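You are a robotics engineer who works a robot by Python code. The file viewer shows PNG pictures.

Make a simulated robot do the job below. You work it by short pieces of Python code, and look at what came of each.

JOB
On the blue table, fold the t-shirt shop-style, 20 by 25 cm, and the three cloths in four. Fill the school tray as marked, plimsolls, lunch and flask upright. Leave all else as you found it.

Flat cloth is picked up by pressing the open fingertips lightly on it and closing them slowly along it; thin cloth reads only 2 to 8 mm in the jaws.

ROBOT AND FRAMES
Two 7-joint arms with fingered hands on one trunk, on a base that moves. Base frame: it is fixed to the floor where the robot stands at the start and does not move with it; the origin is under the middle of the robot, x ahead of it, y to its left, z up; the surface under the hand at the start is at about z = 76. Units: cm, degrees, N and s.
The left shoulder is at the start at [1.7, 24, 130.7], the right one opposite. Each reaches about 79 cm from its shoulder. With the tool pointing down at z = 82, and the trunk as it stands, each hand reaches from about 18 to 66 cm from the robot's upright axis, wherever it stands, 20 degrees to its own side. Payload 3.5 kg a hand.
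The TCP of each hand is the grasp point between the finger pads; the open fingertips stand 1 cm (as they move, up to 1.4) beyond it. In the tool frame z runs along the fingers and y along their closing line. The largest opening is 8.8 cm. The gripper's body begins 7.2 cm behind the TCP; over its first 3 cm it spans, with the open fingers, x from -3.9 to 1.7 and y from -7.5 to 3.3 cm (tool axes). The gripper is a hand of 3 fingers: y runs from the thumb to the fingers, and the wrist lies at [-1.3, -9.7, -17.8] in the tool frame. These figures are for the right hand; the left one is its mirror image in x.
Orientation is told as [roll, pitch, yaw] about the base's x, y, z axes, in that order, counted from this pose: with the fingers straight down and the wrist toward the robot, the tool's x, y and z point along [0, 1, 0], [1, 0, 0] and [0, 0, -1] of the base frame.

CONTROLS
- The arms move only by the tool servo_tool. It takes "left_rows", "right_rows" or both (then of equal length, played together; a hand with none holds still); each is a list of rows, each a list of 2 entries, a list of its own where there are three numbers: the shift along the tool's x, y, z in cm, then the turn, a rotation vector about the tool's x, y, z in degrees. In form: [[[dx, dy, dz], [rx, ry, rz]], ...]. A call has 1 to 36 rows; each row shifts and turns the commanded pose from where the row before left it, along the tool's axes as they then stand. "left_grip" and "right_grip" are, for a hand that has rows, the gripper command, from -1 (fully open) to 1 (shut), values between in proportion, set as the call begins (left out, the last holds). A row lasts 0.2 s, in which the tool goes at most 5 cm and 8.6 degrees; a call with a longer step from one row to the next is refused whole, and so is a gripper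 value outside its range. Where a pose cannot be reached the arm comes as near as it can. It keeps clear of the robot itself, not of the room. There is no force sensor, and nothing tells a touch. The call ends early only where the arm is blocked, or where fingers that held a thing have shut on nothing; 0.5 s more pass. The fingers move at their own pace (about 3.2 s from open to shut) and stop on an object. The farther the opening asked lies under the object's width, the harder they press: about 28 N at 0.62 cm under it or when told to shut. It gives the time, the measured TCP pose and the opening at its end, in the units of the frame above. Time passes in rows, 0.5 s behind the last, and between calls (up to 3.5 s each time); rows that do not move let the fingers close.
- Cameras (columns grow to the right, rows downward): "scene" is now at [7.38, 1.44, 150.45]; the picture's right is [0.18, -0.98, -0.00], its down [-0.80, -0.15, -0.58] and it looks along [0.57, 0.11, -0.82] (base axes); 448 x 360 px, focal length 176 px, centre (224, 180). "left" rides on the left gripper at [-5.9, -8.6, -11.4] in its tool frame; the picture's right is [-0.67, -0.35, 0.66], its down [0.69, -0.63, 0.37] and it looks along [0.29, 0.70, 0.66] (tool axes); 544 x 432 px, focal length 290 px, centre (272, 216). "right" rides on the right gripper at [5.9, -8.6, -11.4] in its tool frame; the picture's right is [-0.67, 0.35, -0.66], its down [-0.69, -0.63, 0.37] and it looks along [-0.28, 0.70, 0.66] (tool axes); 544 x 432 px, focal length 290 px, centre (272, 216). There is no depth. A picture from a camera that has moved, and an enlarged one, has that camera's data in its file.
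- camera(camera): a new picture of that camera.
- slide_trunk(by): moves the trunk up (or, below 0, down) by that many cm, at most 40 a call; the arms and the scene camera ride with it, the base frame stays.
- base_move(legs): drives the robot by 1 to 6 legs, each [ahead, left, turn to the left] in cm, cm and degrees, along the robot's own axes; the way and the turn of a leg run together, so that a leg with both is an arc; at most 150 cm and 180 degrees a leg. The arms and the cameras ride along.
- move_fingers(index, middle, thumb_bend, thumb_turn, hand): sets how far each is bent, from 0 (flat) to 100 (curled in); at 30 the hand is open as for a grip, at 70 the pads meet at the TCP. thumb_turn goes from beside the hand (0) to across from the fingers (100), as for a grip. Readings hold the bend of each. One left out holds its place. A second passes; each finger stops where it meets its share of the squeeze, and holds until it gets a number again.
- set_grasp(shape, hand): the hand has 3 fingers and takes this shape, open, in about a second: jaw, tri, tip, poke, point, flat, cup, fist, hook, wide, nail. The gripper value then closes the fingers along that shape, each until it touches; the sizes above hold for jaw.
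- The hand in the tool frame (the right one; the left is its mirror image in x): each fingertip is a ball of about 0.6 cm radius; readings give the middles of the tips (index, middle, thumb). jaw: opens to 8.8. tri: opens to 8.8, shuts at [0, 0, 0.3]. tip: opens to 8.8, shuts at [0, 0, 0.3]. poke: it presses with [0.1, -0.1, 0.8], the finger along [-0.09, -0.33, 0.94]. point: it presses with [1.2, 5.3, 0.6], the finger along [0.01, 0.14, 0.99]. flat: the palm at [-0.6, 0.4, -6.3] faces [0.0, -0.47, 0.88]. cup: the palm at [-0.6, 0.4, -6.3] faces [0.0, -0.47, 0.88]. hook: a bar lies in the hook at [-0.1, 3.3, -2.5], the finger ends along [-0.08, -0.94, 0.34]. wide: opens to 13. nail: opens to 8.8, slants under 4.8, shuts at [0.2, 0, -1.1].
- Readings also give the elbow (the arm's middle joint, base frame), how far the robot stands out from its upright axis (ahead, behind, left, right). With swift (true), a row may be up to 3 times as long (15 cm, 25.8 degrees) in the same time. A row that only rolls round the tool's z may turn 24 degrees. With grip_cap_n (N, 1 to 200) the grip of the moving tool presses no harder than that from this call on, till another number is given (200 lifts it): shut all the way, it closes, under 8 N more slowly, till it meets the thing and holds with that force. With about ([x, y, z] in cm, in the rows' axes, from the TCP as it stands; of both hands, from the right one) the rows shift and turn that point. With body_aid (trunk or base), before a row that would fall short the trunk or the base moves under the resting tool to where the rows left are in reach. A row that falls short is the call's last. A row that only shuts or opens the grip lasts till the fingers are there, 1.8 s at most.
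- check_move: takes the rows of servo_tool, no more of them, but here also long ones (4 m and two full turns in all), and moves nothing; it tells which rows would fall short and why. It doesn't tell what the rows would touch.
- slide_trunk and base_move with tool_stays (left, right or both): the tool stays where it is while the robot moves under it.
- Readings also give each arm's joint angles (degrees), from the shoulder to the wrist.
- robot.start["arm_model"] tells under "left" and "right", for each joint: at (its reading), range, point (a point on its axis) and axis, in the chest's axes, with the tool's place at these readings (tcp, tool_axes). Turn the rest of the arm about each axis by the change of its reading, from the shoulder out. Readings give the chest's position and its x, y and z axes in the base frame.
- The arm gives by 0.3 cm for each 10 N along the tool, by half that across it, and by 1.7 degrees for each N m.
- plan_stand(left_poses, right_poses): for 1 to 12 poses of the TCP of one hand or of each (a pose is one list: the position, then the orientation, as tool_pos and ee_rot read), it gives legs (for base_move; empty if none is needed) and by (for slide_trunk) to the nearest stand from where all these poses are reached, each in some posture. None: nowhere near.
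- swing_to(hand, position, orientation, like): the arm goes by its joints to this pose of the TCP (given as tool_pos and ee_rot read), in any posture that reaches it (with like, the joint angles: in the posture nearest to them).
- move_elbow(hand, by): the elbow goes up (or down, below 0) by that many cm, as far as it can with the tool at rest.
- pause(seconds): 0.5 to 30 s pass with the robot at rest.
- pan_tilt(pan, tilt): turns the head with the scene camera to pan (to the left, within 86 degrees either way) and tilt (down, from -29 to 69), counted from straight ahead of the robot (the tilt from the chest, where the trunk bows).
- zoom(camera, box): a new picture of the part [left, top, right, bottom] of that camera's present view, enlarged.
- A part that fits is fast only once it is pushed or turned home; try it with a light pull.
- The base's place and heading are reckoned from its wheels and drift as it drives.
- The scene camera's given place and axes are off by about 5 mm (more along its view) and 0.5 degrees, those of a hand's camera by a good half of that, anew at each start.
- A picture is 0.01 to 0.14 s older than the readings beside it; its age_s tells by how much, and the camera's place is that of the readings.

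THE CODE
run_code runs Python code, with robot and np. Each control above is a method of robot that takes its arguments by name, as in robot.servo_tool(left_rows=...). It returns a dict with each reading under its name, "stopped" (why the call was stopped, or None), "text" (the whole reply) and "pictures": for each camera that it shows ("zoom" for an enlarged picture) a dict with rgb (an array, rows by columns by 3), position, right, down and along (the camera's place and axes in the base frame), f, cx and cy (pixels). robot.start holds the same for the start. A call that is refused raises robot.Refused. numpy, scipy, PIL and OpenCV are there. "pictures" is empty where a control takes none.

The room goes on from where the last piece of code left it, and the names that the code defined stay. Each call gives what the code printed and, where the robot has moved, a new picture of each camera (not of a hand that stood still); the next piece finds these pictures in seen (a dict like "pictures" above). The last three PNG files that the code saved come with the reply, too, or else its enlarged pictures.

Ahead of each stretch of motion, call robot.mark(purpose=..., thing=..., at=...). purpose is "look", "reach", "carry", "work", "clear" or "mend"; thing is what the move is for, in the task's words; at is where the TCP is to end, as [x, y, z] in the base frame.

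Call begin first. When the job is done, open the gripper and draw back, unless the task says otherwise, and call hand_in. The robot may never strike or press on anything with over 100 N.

Request:
begin()

```text
The code runs in /workdir/runs/start0.
clock: 0.0
left_tool_pos: [38.1, 24.4, 102.21]
left_ee_rot: [-0.1, 0.1, 0.0]
left_gripper_width: 8.78
left_shape: jaw
left_bend: [30.0, 30.0, 30.0, 97.0]
left_fingertips: [[-0.48, 4.9, 0.22], [0.86, 5.02, 0.35], [0.08, -5.06, 0.05]]
left_joint angles: [5.4, 12.5, -1.0, 133.1, 52.3, -123.7, 53.5]
left_elbow: [6.9, 30.4, 101.6]
right_tool_pos: [39.38, -9.44, 102.71]
right_ee_rot: [0.0, 0.1, -0.1]
right_gripper_width: 8.75
right_shape: jaw
right_bend: [30.0, 30.0, 30.0, 97.0]
right_fingertips: [[0.48, 4.85, 0.31], [-0.95, 4.99, 0.2], [-0.05, -4.95, 0.05]]
right_joint angles: [11.9, -5.9, -20.9, 124.8, 28.8, -127.0, 61.5]
right_elbow: [9.7, -19.6, 101.9]
trunk travel left (down, up): [-38.1, 7.4]
robot x, y, heading: [0.34, -0.08, -0.1]
stands out: [46.0, 23.0, 36.0, 30.0]
chest position: [-2.39, 0.08, 130.66]
chest axes: [[0.9999, 0.0, -0.0168], [0.0, 1.0, -0.0006], [0.0168, 0.0006, 0.9999]]
head pan, tilt: [10.3, 53.7]
at 0 s; pictures: scene, right, left
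```

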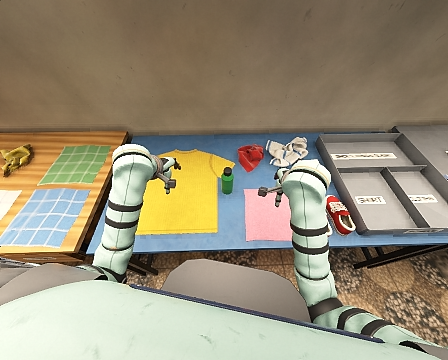

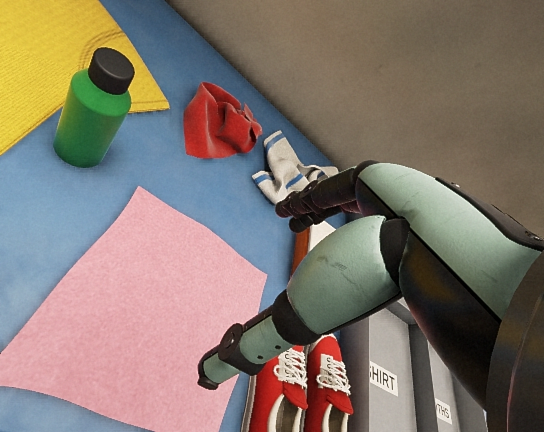

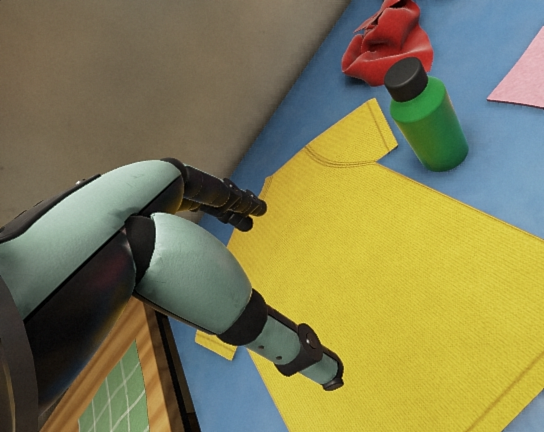

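```python
import json
from PIL import Image
print({k:(v if k not in('pictures',) else list(v)) for k,v in robot.start.items() if k!='text'})
def save(p,name,scale=1):
    im=Image.fromarray(p['rgb'].astype(np.uint8))
    if scale!=1: im=im.resize((int(im.width*scale),int(im.height*scale)),Image.LANCZOS)
    im.save(name)
r=robot.zoom(camera='scene',box=[224,120,448,270]); save(r['pictures']['zoom'],'a.png'); print({k:v for k,v in r['pictures']['zoom'].items() if k!='rgb'}, r['pictures']['zoom']['rgb'].shape)
r=robot.zoom(camera='scene',box=[0,120,224,270]); save(r['pictures']['zoom'],'b.png')
r=robot.zoom(camera='scene',box=[310,125,448,245]); save(r['pictures']['zoom'],'c.png')
```

```text
{'stopped': None, 'clock': 0.0, 'left_tool_pos': [38.1, 24.4, 102.21], 'left_ee_rot': [-0.1, 0.1, 0.0], 'left_gripper_width': 8.78, 'left_shape': 'jaw', 'left_bend': [30.0, 30.0, 30.0, 97.0], 'left_fingertips': [[-0.48, 4.9, 0.22], [0.86, 5.02, 0.35], [0.08, -5.06, 0.05]], 'left_joint angles': [5.4, 12.5, -1.0, 133.1, 52.3, -123.7, 53.5], 'left_elbow': [6.9, 30.4, 101.6], 'right_tool_pos': [39.38, -9.44, 102.71], 'right_ee_rot': [0.0, 0.1, -0.1], 'right_gripper_width': 8.75, 'right_shape': 'jaw', 'right_bend': [30.0, 30.0, 30.0, 97.0], 'right_fingertips': [[0.48, 4.85, 0.31], [-0.95, 4.99, 0.2], [-0.05, -4.95, 0.05]], 'right_joint angles': [11.9, -5.9, -20.9, 124.8, 28.8, -127.0, 61.5], 'right_elbow': [9.7, -19.6, 101.9], 'trunk travel left (down, up)': [-38.1, 7.4], 'robot x, y, heading': [0.34, -0.08, -0.1], 'stands out': [46.0, 23.0, 36.0, 30.0], 'chest position': [-2.39, 0.08, 130.66], 'chest axes': [[0.9999, 0.0, -0.0168], [0.0, 1.0, -0.0006], [0.0168, 0.0006, 0.9999]], 'head pan, tilt': [10.3, 53.7], 'pictures': ['scene', 'right', 'left'], 'arm_model': {'left': {'at': [5.37, 12.45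, -0.95, 133.08, 52.25, -123.69, 53.52], 'range': [[-66.0, 170.0], [-23.0, 147.0], [-147.0, 147.0], [2.0, 144.0], [-164.0, 164.0], [-164.0, 164.0], [-172.0, 172.0]], 'point': [[3.86, 17.22, 0.13], [4.05, 23.96, 0.14], [4.9, 25.9, -8.64], [9.76, 30.3, -28.88], [17.98, 29.03, -24.11], [30.86, 25.56, -9.97], [34.25, 25.56, -14.3]], 'axis': [[0.0003, -0.9552, -0.2961], [0.9955, -0.0277, 0.0904], [-0.0943, -0.2149, 0.9721], [-0.024, -0.9756, -0.218], [-0.6625, 0.1789, -0.7274], [-0.8567, -0.5146, -0.0339], [-0.6153, 0.0005, 0.7883]], 'slides': [False, False, False, False, False, False, False], 'tcp': [40.85, 24.28, -27.58], 'tool_axes': [[0.0002, 1.0, -0.0004], [0.9999, -0.0002, 0.017], [0.017, -0.0004, -0.9999]]}, 'right': {'at': [11.91, -5.9, -20.9, 124.83, 28.77, -127.04, 61.48], 'range': [[-66.0, 170.0], [-23.0, 147.0], [-147.0, 147.0], [2.0, 144.0], [-164.0, 164.0], [-164.0, 164.0], [-172.0, 172.0]], 'point': [[3.86, -17.38, 0.11], [4.27, -24.1, 0.14], [6.0, -23.12, -8.67], [12.58, -19.63, -28.6], [20.14, -16.18, -23.81], [32.14, -10.83, -9.48], [35.52, -10.83, -13.81]], 'axis': [[-0.0003, -0.9555, 0.295], [-0.9782, -0.0609, -0.1983], [0.1909, 0.1093, -0.9755], [0.4248, -0.9051, -0.0183], [0.6174, 0.2749, 0.7371], [0.9072, -0.4144, 0.0733], [0.615, -0.0001, -0.7885]], 'slides': [False, False, False, False, False, False, False], 'tcp': [42.12, -9.56, -27.1], 'tool_axes': [[0.0009, 1.0, 0.0006], [0.9999, -0.0009, 0.0167], [0.0167, 0.0006, -0.9999]]}}}
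{'position': array([  7.38,   1.44, 150.45]), 'right': array([ 0.1795, -0.9837, -0.0024]), 'down': array([-0.8031, -0.1451, -0.578 ]), 'along': array([ 0.5682,  0.1057, -0.8161]), 'f': 352.3, 'cx': 0.0, 'cy': 150.0, 'age_s': 0.048} (360, 448, 3)
at 0 s; pictures: a.png, b.png, c.png
```

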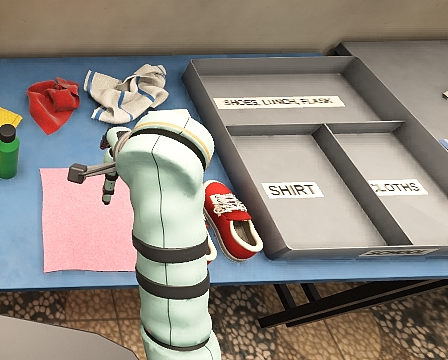

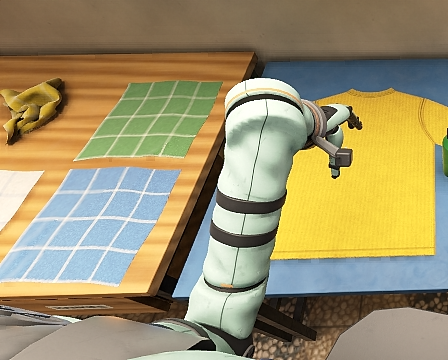

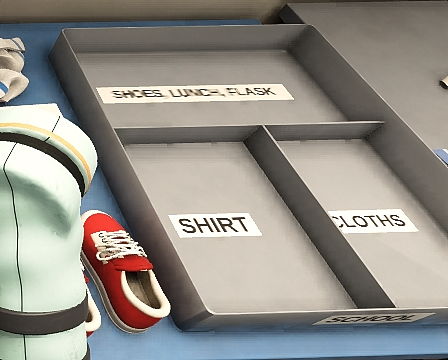

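```python
r=robot.zoom(camera='scene',box=[232,125,312,189]); save(r['pictures']['zoom'],'a.png',2)
r=robot.zoom(camera='right',box=[170,70,370,230]); save(r['pictures']['zoom'],'b.png',1.5)
r=robot.zoom(camera='right',box=[220,200,480,432]); save(r['pictures']['zoom'],'c.png',1.5)
```

```text
at 0 s; pictures: a.png, b.png, c.png
```

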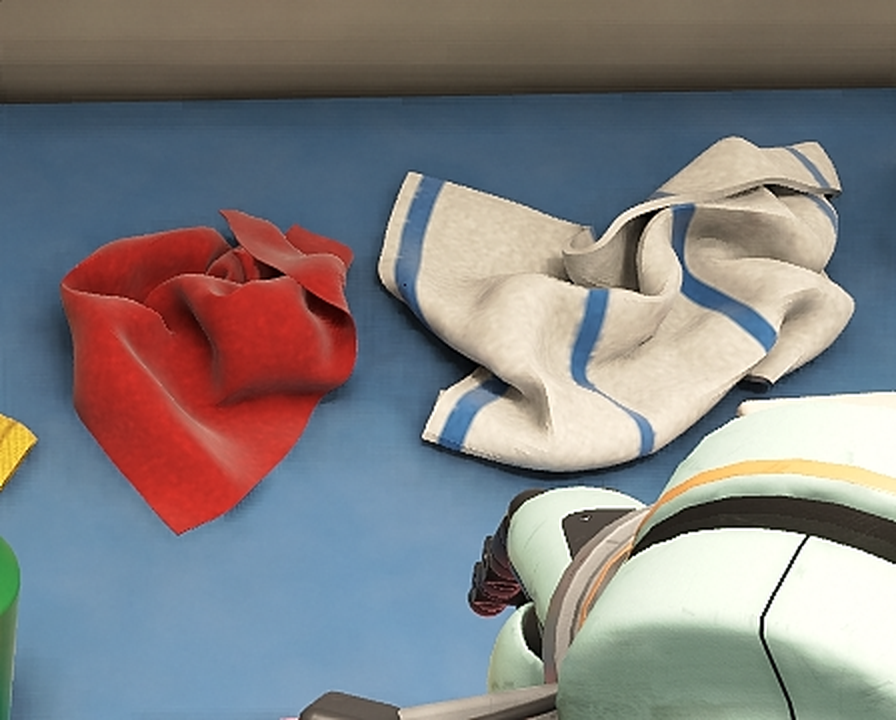

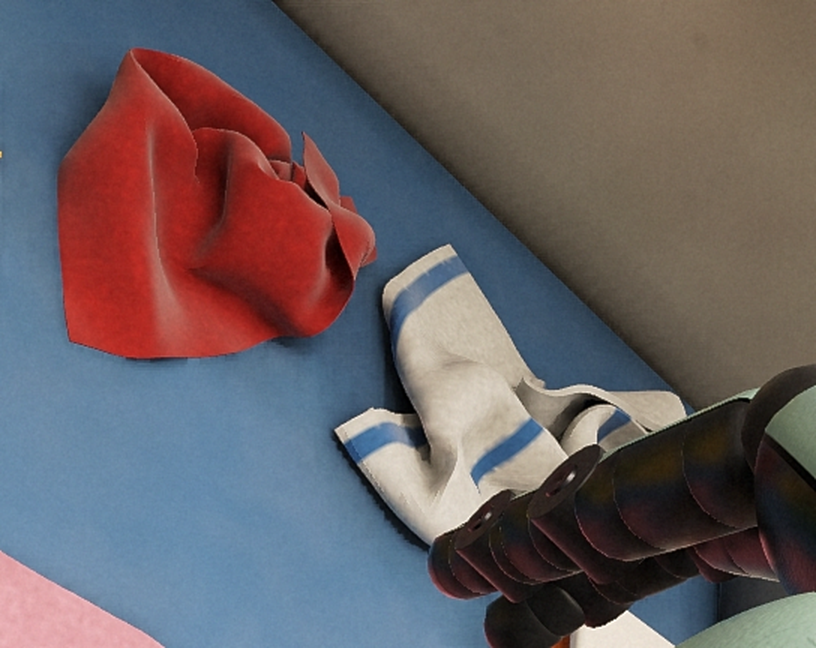

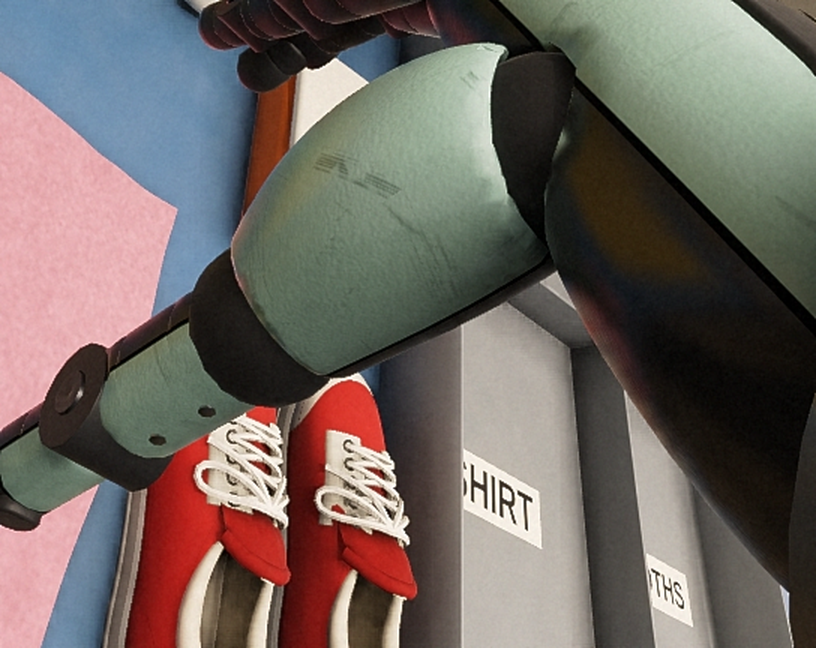

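```python
import cv2
from scipy.spatial.transform import Rotation as Rot
def ray(p,u,v):
    d=np.array(p['along'])+np.array(p['right'])*(u-p['cx'])/p['f']+np.array(p['down'])*(v-p['cy'])/p['f']
    return np.array(p['position'],float),d
def px2w(p,u,v,z=76.0):
    o,d=ray(p,u,v); t=(z-o[2])/d[2]; return o+t*d
def w2px(p,P):
    P=np.asarray(P,float); q=P-np.array(p['position'])
    a=q@np.array(p['along'])
    return np.stack([p['cx']+p['f']*(q@np.array(p['right']))/a, p['cy']+p['f']*(q@np.array(p['down']))/a],-1)
def tri(obs):
    A=np.zeros((3,3));b=np.zeros(3);L=[]
    for p,u,v in obs:
        o,d=ray(p,u,v); d=d/np.linalg.norm(d); M=np.eye(3)-np.outer(d,d); A+=M;b+=M@o;L.append((o,M))
    X=np.linalg.solve(A,b)
    return X,[float(np.linalg.norm(M@(X-o))) for o,M in L]
def ortho(ps,x0,x1,y0,y1,z=76.0,s=10,name=None,grid=5,marks=None):
    # top view: up=+x, left=+y
    if isinstance(ps,dict): ps=[ps]
    H=int((x1-x0)*s);W=int((y1-y0)*s)
    xs=x1-(np.arange(H)+.5)/s; ys=y1-(np.arange(W)+.5)/s
    X,Y=np.meshgrid(xs,ys,indexing='ij'); P=np.stack([X,Y,np.full_like(X,z)],-1)
    out=np.zeros((H,W,3),np.uint8)
    for p in ps:
        uv=w2px(p,P).astype(np.float32)-0.5
        h,w=p['rgb'].shape[:2]
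        ok=(uv[...,0]>=0)&(uv[...,0]<=w-1)&(uv[...,1]>=0)&(uv[...,1]<=h-1)&(((P-np.array(p['position']))@np.array(p['along']))>0)
        im=cv2.remap(np.ascontiguousarray(p['rgb']).astype(np.uint8),uv[...,0],uv[...,1],cv2.INTER_CUBIC)
        out[ok]=im[ok]
    raw=out.copy()
    if grid:
        ov=out.copy()
        for x in range(int(np.ceil(x0/grid))*grid,int(x1)+1,grid):
            r_=int((x1-x)*s); cv2.line(ov,(0,r_),(W,r_),(255,255,255),1)
        for y in range(int(np.ceil(y0/grid))*grid,int(y1)+1,grid):
            c=int((y1-y)*s); cv2.line(ov,(c,0),(c,H),(255,255,255),1)
        out=cv2.addWeighted(ov,0.3,out,0.7,0)
        for x in range(int(np.ceil(x0/grid))*grid,int(x1)+1,grid):
            r_=int((x1-x)*s); cv2.putText(out,str(x),(2,r_+4),cv2.FONT_HERSHEY_SIMPLEX,0.4,(0,0,0),3);cv2.putText(out,str(x),(2,r_+4),cv2.FONT_HERSHEY_SIMPLEX,0.4,(255,255,255),1)
        for y in range(int(np.ceil(y0/grid))*grid,int(y1)+1,grid):
            c=int((y1-y)*s); cv2.putText(out,str(y),(c-10,12),cv2.FONT_HERSHEY_SIMPLEX,0.4,(0,0,0),3);cv2.putText(out,str(y),(c-10,12),cv2.FONT_HERSHEY_SIMPLEX,0.4,(255,255,255),1)
    if marks:
        for m in marks: cv2.circle(out,(int((y1-m[1])*s),int((x1-m[0])*s)),4,(255,0,255),1)
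    if name: Image.fromarray(out).save(name)
    return raw
def Z(box,cam='scene'):
    return robot.zoom(camera=cam,box=[int(b) for b in box])['pictures']['zoom']
def tiles(cam='scene',nx=3,ny=3,box=None):
    W,H=(448,360) if cam=='scene' else (544,432)
    if box is None: box=[0,0,W,H]
    out=[]
    w=(box[2]-box[0])/nx;h=(box[3]-box[1])/ny
    for i in range(nx):
        for j in range(ny):
            out.append(Z([max(0,box[0]+i*w-2),max(0,box[1]+j*h-2),min(W,box[0]+(i+1)*w+2),min(H,box[1]+(j+1)*h+2)],cam))
    return out
def hi(x0,x1,y0,y1,z=76,cam='scene',s=12,name='a.png',n=None,grid=5,marks=None):
    p=robot.camera(camera=cam)['pictures'][cam]
    H,W=p['rgb'].shape[:2]
    uv=w2px(p,np.array([[x,y,z] for x in(x0,x1) for y in (y0,y1)]))
    box=[max(0,uv[:,0].min()-2),max(0,uv[:,1].min()-2),min(W,uv[:,0].max()+2),min(H,uv[:,1].max()+2)]
    nx=max(1,int(np.ceil((box[2]-box[0])/110)));ny=max(1,int(np.ceil((box[3]-box[1])/90)))
    ts=[p]+tiles(cam,nx,ny,box)
    ortho(ts,x0,x1,y0,y1,z,s,name,grid,marks)
    return ts
S0=robot.start['pictures']
T0=hi(15,90,-40,70,s=9)
robot.mark(purpose='look',thing='school tray',at=[39.4,-9.4,102.7])
r=robot.pan_tilt(pan=-35,tilt=50)
print(r['text'])
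```

```text
clock: 1.5
left_tool_pos: [38.11, 24.44, 102.23]
left_ee_rot: [-0.1, 0.1, 0.0]
left_gripper_width: 8.78
left_shape: jaw
left_bend: [30.0, 30.0, 30.0, 97.0]
left_fingertips: [[-0.48, 4.9, 0.22], [0.86, 5.02, 0.35], [0.08, -5.06, 0.05]]
left_joint angles: [5.4, 12.4, -0.8, 133.1, 52.5, -123.9, 53.6]
left_elbow: [6.9, 30.4, 101.6]
right_tool_pos: [39.41, -9.45, 102.7]
right_ee_rot: [-0.1, 0.1, -0.1]
right_gripper_width: 8.78
right_shape: jaw
right_bend: [30.0, 30.0, 30.0, 97.0]
right_fingertips: [[0.48, 4.85, 0.31], [-0.95, 4.99, 0.2], [-0.05, -4.95, 0.05]]
right_joint angles: [12.0, -5.9, -20.8, 124.7, 28.8, -127.1, 61.4]
right_elbow: [9.7, -19.5, 101.9]
trunk travel left (down, up): [-38.1, 7.4]
robot x, y, heading: [0.34, -0.08, -0.1]
stands out: [46.0, 23.0, 36.0, 30.0]
chest position: [-2.38, 0.07, 130.66]
chest axes: [[0.9999, 0.0, -0.0169], [0.0, 1.0, -0.0006], [0.0169, 0.0006, 0.9999]]
head pan, tilt: [-35.0, 50.1]
at 2 s; pictures: scene, a.png
```

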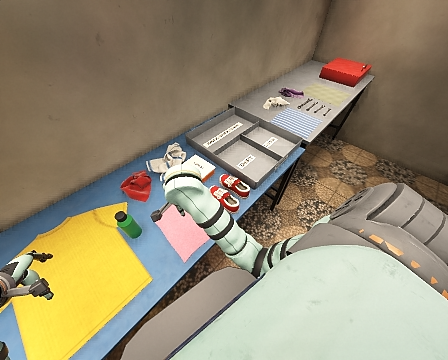

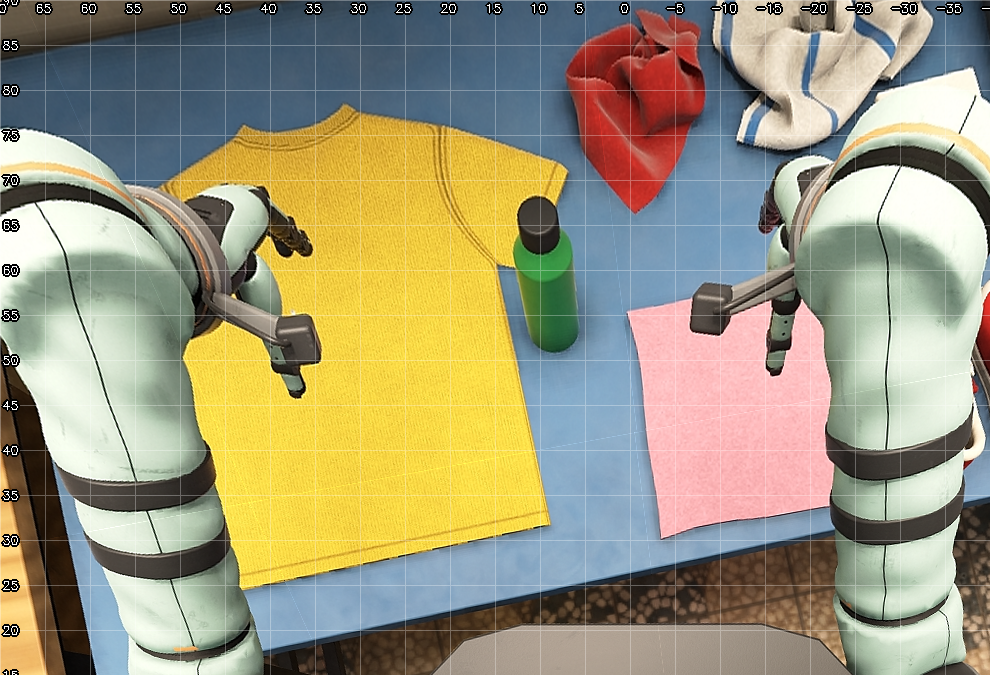

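```python
T1=hi(25,115,-100,10,s=9)
S1=seen['scene']
p=Z([170,130,270,220]); save(p,'b.png',2)
p=Z([230,50,390,180]); save(p,'c.png',2)
print({k:v for k,v in S1.items() if k!='rgb'})
```

```text
{'position': array([  6.45,  -4.45, 150.96]), 'right': array([-0.5732, -0.8194,  0.0101]), 'down': array([-0.6393,  0.4394, -0.6311]), 'along': array([ 0.5127, -0.3682, -0.7756]), 'f': 176.2, 'cx': 224.0, 'cy': 180.0, 'age_s': 0.049}
at 2 s; pictures: a.png, b.png, c.png
```

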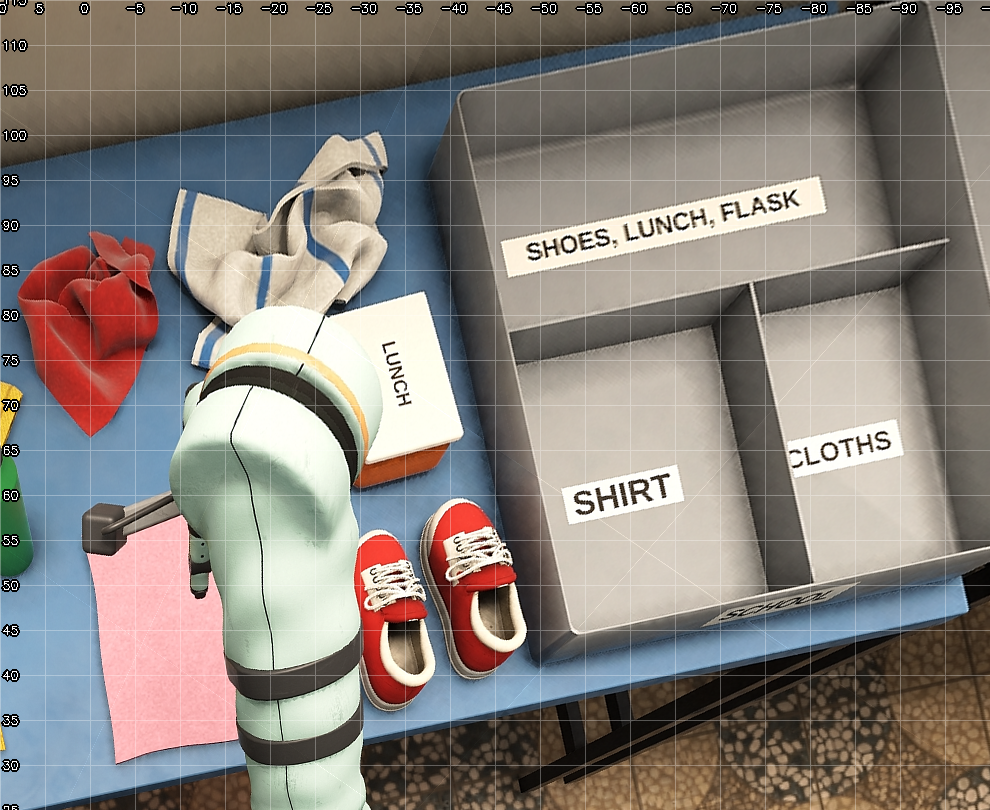

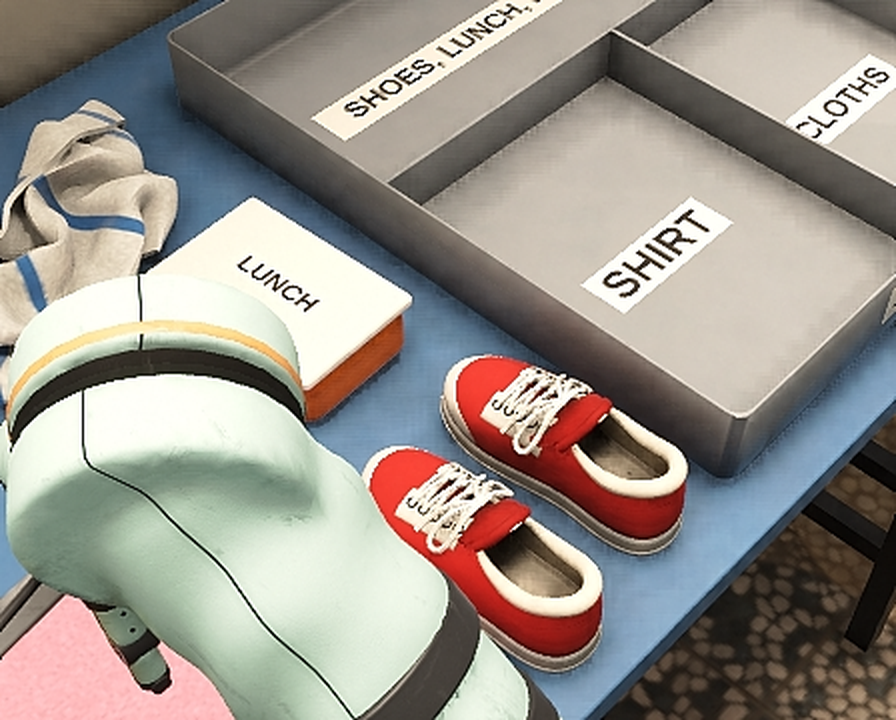

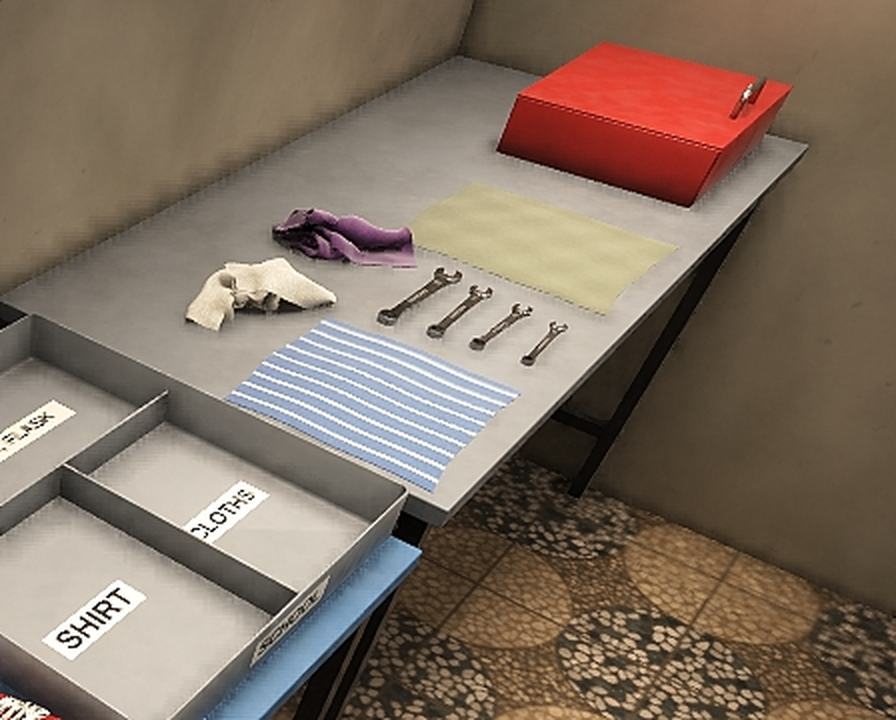

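```python
for c in ['left','right']:
    print(c,{k:v for k,v in S0[c].items() if k!='rgb'})
pl=robot.camera(camera='left')['pictures']['left']; pr=robot.camera(camera='right')['pictures']['right']
TL=tiles('left',3,3);TR=tiles('right',3,3)
ortho([pl]+TL,20,90,-20,70,s=11,name='a.png')
ortho([pr]+TR,20,100,-60,30,s=11,name='b.png')
for tgt in [[78,20,77],[70,20,77],[65,20,77]]:
    d=np.array(tgt)-np.array([38.1,24.4,102.2])
    print(robot.check_move(left_rows=[[[d[1],d[0],-d[2]],[0,0,0]]])['text'])
```

```text
left {'position': array([ 29.51,  18.51, 113.71]), 'right': array([-0.3491, -0.6712, -0.654 ]), 'down': array([-0.6304,  0.6846, -0.3661]), 'along': array([ 0.6934,  0.2844, -0.662 ]), 'f': 289.8, 'cx': 272.0, 'cy': 216.0, 'age_s': 0.028}
right {'position': array([ 30.82,  -3.51, 114.15]), 'right': array([ 0.3494, -0.6695,  0.6555]), 'down': array([-0.6302, -0.6857, -0.3643]), 'along': array([ 0.6934, -0.2858, -0.6614]), 'f': 289.8, 'cx': 272.0, 'cy': 216.0, 'age_s': 0.045}
left hand would fall short: row 1 (row 1: the arm is stretched; short by 15.9 cm and 0.0 degrees; the last pose is in reach with the trunk moved by -30.0 cm; with body_aid the robot looks for a place from which the rows are in reach)
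left fingertips at the last pose, as now bent (base frame): [[82.8, 19.4, 77.0], [82.9, 20.8, 76.9], [72.9, 19.9, 77.1]]
left hand would fall short: row 1 (row 1: the arm is stretched; short by 8.9 cm and 0.0 degrees; the last pose is in reach with the trunk moved by -20.0 cm; with body_aid the robot looks for a place from which the rows are in reach)
left fingertips at the last pose, as now bent (base frame): [[74.8, 19.4, 77.0], [74.9, 20.8, 76.9], [64.9, 19.9, 77.1]]
left hand would fall short: row 1 (row 1: the arm is stretched; short by 4.8 cm and 0.0 degrees; the last pose is in reach with the trunk moved by -15.0 cm; with body_aid the robot looks for a place from which the rows are in reach)
left fingertips at the last pose, as now bent (base frame): [[69.8, 19.4, 77.0], [69.9, 20.8, 76.9], [59.9, 19.9, 77.1]]
at 2 s; pictures: scene, a.png, b.png
```

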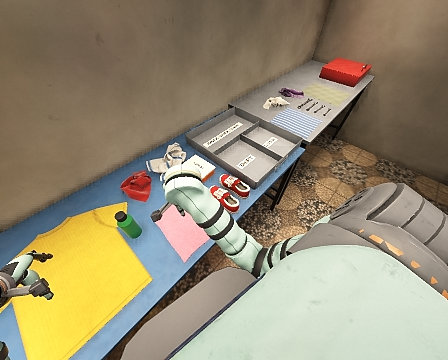

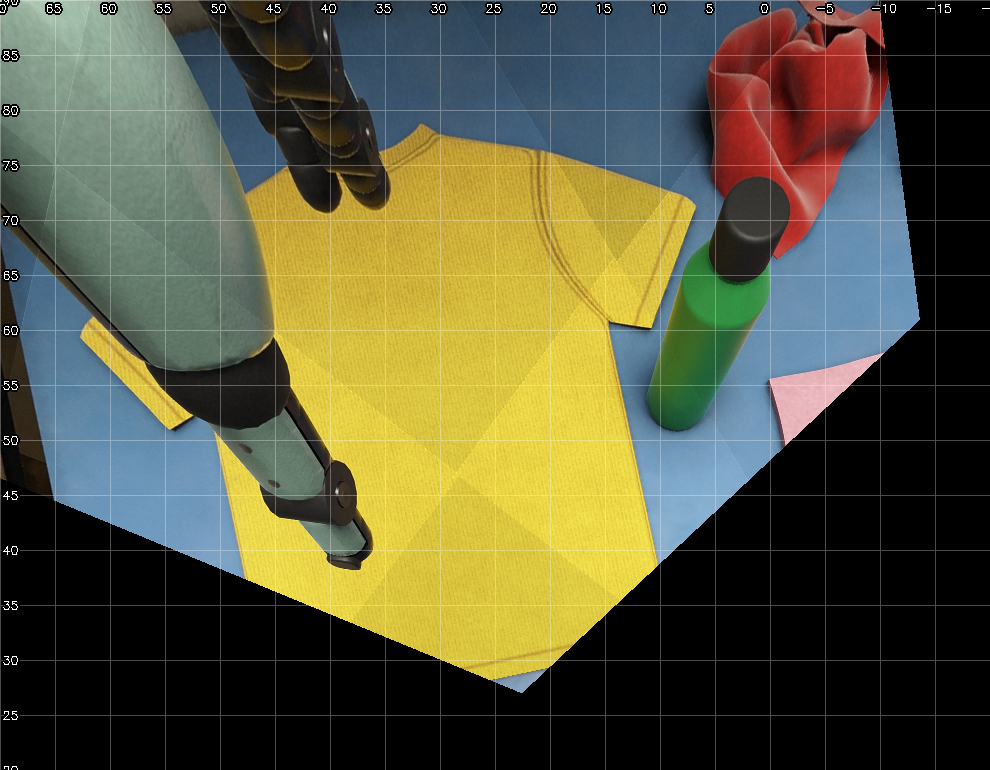

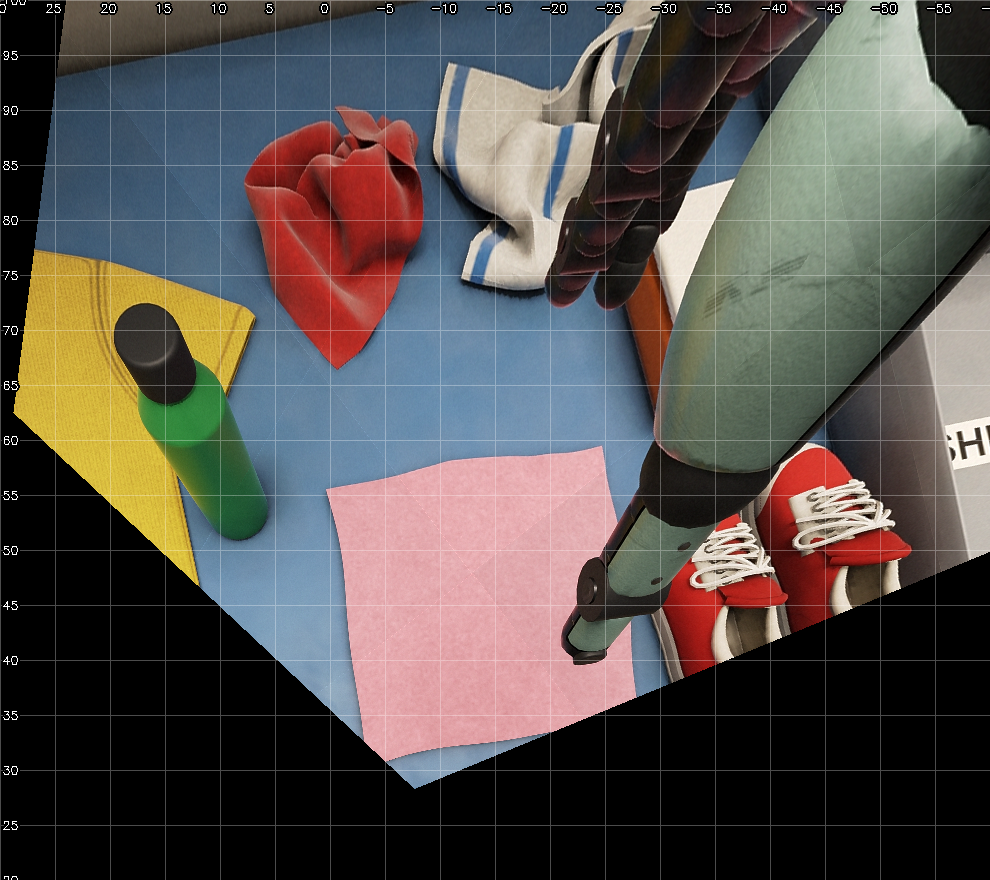

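```python
TH=np.radians(11.6)
Rt=np.array([[np.cos(TH),-np.sin(TH),0],[np.sin(TH),np.cos(TH),0],[0,0,1]])
Ot=np.zeros(3)
def b2t(P): return (np.asarray(P,float)-Ot)@Rt
def t2b(P): return np.asarray(P,float)@Rt.T+Ot
def tp(p):
    q=dict(p); q['position']=b2t(p['position'])
    for k in('right','down','along'): q[k]=np.array(p[k])@Rt
    return q
T0t=[tp(p) for p in T0];T1t=[tp(p) for p in T1]
ortho(T0t,-10,70,-110,80,z=0,s=5,name='a.png',grid=10)
s1=tp(robot.camera(camera='scene')['pictures']['scene'])
tt=[tp(p) for p in tiles('scene',4,4)]
T1all=tt
ortho([s1]+tt,-30,70,-130,70,z=0,s=5,name='b.png',grid=10)
ortho([s1]+tt,20,100,-110,60,z=76,s=7,name='c.png',grid=5)
```

```text
at 2 s; pictures: a.png, b.png, c.png
```

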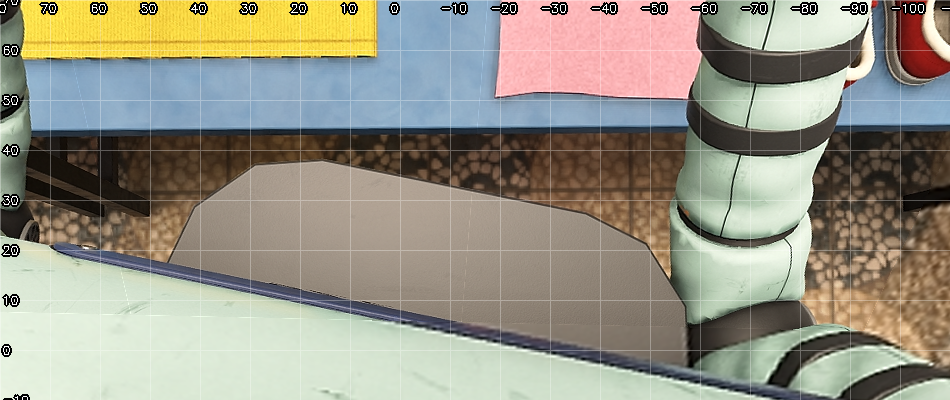

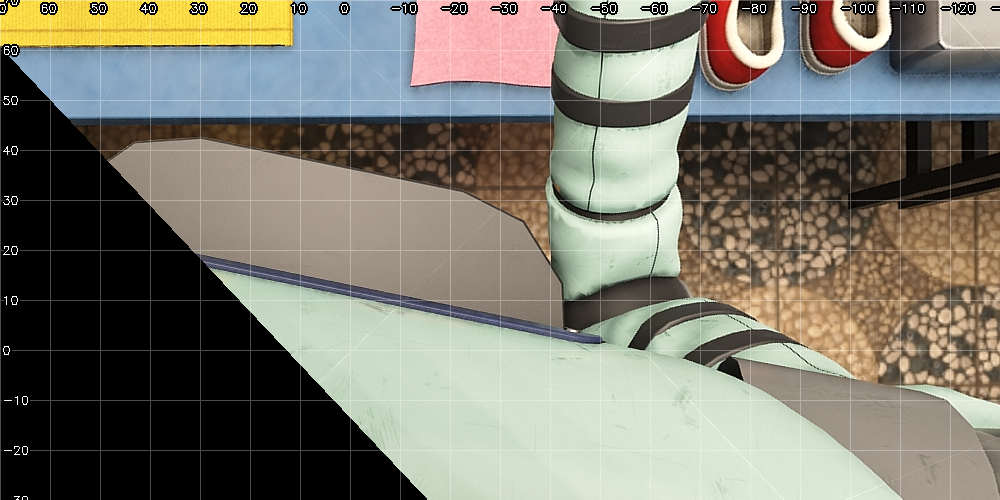

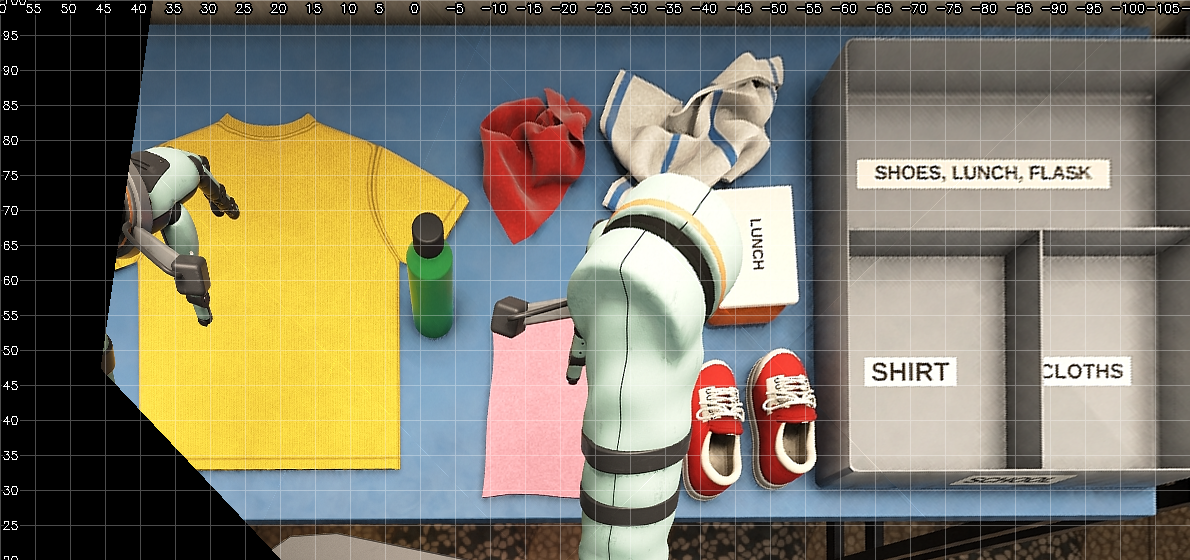

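```python
R0=np.array([[0,1,0],[1,0,0],[0,0,-1.]]).T
def rpy2R(r): return Rot.from_euler('xyz',r,degrees=True).as_matrix()@R0
def R2rpy(R): return Rot.from_matrix(R@R0.T).as_euler('xyz',degrees=True)
def ori(yaw=0,tu=0,tv=0):
    # table frame: yaw, then lean: tu>0 fingers point to +u, tv>0 fingers point to +v
    return Rot.from_rotvec(np.radians([tv,-tu,0])).as_matrix()@Rot.from_euler('z',yaw,degrees=True).as_matrix()@R0
def pose_b(p,R): return [*map(float,t2b(p)),*map(float,R2rpy(Rt@R))]
def pose_b2(p,R):
    q=pose_b(p,R); return [q[:3],q[3:]]
def tryplan(L,Rr):
    kw={}
    for f in (pose_b,pose_b2):
        try:
            if L: kw['left_poses']=[f(*a) for a in L]
            if Rr: kw['right_poses']=[f(*a) for a in Rr]
            r=robot.plan_stand(**kw); return r['text']
        except robot.Refused as e: err=str(e)
    return err
for u in [62,66,68,70,72,74,76,78,80,82,85]:
    d=np.array([u,22,77.2])-np.array([38.1,24.4,102.2])
    print(u,robot.check_move(left_rows=[[[d[1],d[0],-d[2]],[0,0,0]]])['text'][:170].split('\n')[0][45:])
print(tryplan([([80,29,77.2],ori()),([35,29,78],ori()),([35,38,77.2],ori())],[([80,12,77.2],ori()),([35,12,78],ori()),([35,3,77.2],ori())]))
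p=Z([60,270,160,350]); save(p,'a.png',2)
p=Z([0,190,130,290]); save(p,'b.png',2)
p=Z([320,200,440,300],'left'); 
p=Z([290,90,410,190],'left'); save(p,'c.png',2)
```

```text
62  arm is stretched; short by 2.1 cm and 0.0 degrees; the last pose is in reach with the trunk moved by -10.0 cm; with body_aid
66  arm is stretched; short by 5.4 cm and 0.0 degrees; the last pose is in reach with the trunk moved by -15.0 cm; with body_aid
68  arm is stretched; short by 7.1 cm and 0.0 degrees; the last pose is in reach with the trunk moved by -20.0 cm; with body_aid
70  arm is stretched; short by 8.8 cm and 0.0 degrees; the last pose is in reach with the trunk moved by -20.0 cm; with body_aid
72  arm is stretched; short by 10.4 cm and 0.0 degrees; the last pose is in reach with the trunk moved by -25.0 cm; with body_ai
74  arm is stretched; short by 12.2 cm and 0.0 degrees; the last pose is in reach with the trunk moved by -25.0 cm; with body_ai
76  arm is stretched; short by 13.8 cm and 0.0 degrees; the last pose is in reach with the trunk moved by -30.0 cm; with body_ai
78  arm is stretched; short by 15.6 cm and 0.0 degrees; the last pose is in reach with the trunk moved by -30.0 cm; with body_ai
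80  arm is stretched; short by 17.3 cm and 0.0 degrees; the last pose is in reach with the trunk moved by -35.0 cm; with body_ai
82  arm is stretched; short by 19.1 cm and 0.0 degrees; the last pose is in reach with the trunk moved by -30.0 cm; with body_ai
85  arm is stretched; short by 21.8 cm and 0.0 degrees; the last pose is in reach with the trunk moved by -35.0 cm; with body_ai
legs: None
by: None
at 2 s; pictures: scene, a.png, b.png, c.png
```

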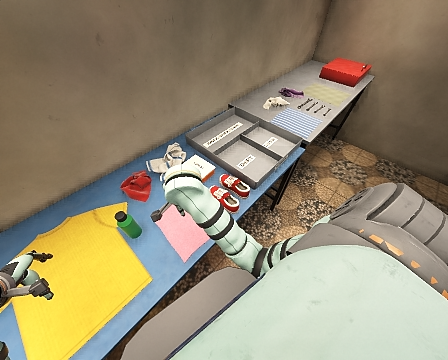

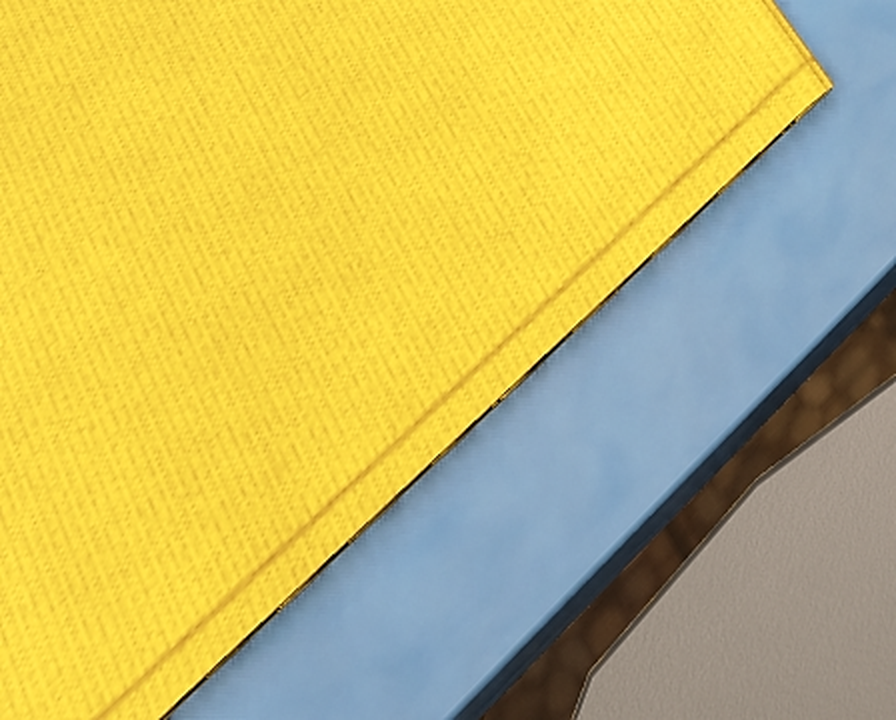

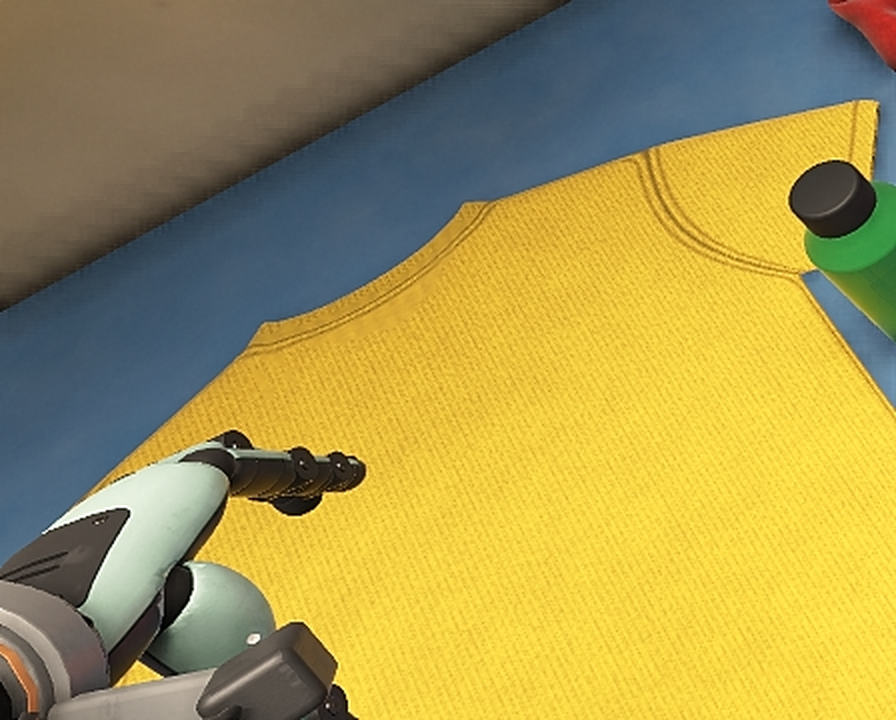

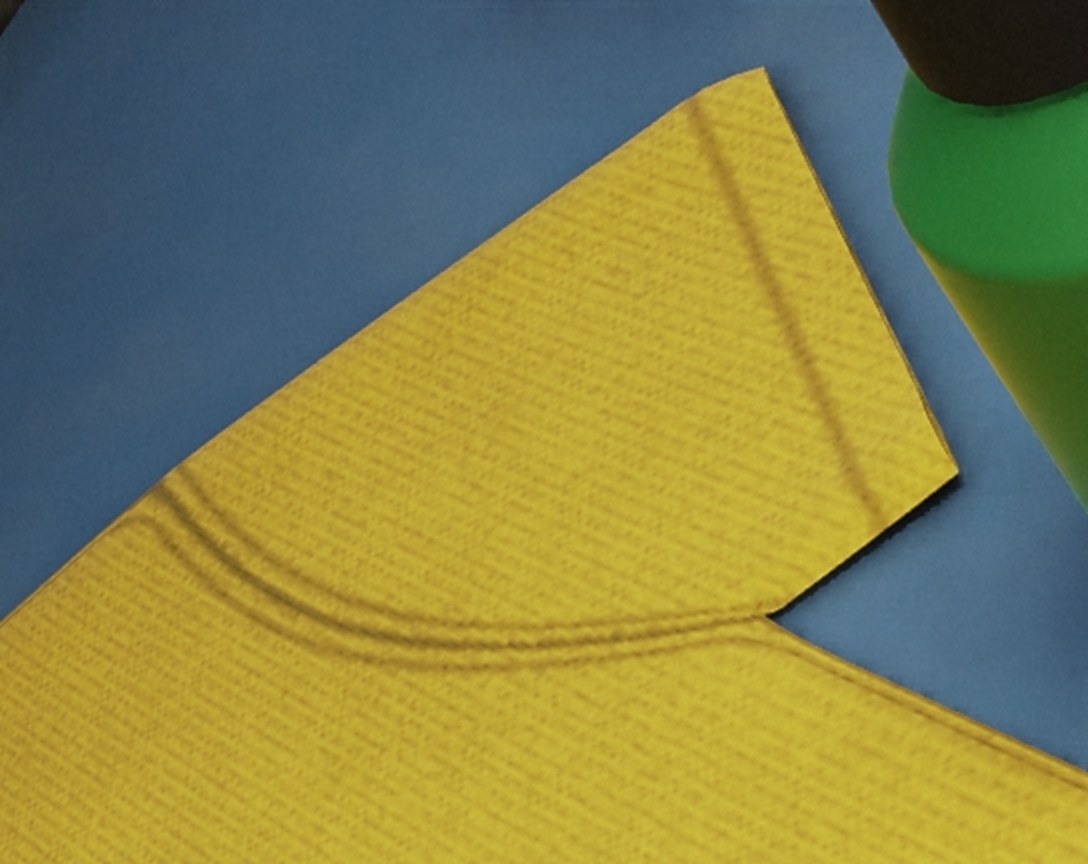

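```python
def tp1(L,Rr): return tryplan(L,Rr).replace('\n',' ')
z=77.3
print('R side: left far',tp1([([70,-6,z],ori()),([70,11,90],ori()),([70,27,78],ori())],[([35,3.5,z],ori()),([35,18,78],ori())]))
print('R side: right far',tp1([([35,3.5,z],ori()),([35,18,78],ori())],[([70,-6,z],ori()),([70,11,90],ori()),([70,27,78],ori())]))
print('R side: left far yaw',tp1([([70,-6,z],ori(-45)),([70,11,90],ori(-45)),([70,27,78],ori(-45))],[([35,3.5,z],ori(45)),([35,18,78],ori(45))]))
print('R side: left far yaw90',tp1([([70,-6,z],ori(-90)),([70,11,90],ori(-90)),([70,27,78],ori(-90))],[([35,3.5,z],ori(90)),([35,18,78],ori(90))]))
print('R side: right far yaw90',tp1([([35,3.5,z],ori(-90)),([35,18,78],ori(-90))],[([70,-6,z],ori(90)),([70,11,90],ori(90)),([70,27,78],ori(90))]))
print('collar',tp1([([80,29,z],ori())],[([80,12,z],ori())]))
print('collar45',tp1([([80,29,z],ori(-30))],[([80,12,z],ori(30))]))
print('hem',tp1([([35,29,z],ori(-30))],[([35,12,z],ori(30))]))
for u in [35,40,45,50,55]:
    print('both',u,tp1([([80,29,z],ori(-30)),([u,29,z],ori(-30))],[([80,12,z],ori(30)),([u,12,z],ori(30))]))
```

```text
R side: left far legs: [[0.0, 37.5, 0.0], [0.0, 0.0, -60.0]] by: -20.0
R side: right far legs: [[7.5, -7.5, 0.0], [0.0, 0.0, 60.0]] by: -30.0
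R side: left far yaw legs: [[0.0, 22.5, 0.0], [0.0, 0.0, -30.0]] by: -30.0
R side: left far yaw90 legs: [[7.5, 15.0, 0.0], [0.0, 0.0, -15.0]] by: -30.0
R side: right far yaw90 legs: [[7.5, 15.0, 0.0], [0.0, 0.0, 30.0]] by: -30.0
collar legs: [[15.0, 15.0, 0.0], [0.0, 0.0, 15.0]] by: -30.0
collar45 legs: [[15.0, 15.0, 0.0], [0.0, 0.0, 15.0]] by: -30.0
hem legs: [] by: -20.0
both 35 legs: None by: None
both 40 legs: None by: None
both 45 legs: None by: None
both 50 legs: None by: None
both 55 legs: [[7.5, 22.5, 0.0], [0.0, 0.0, 15.0]] by: -30.0
at 2 s; pictures: scene
```

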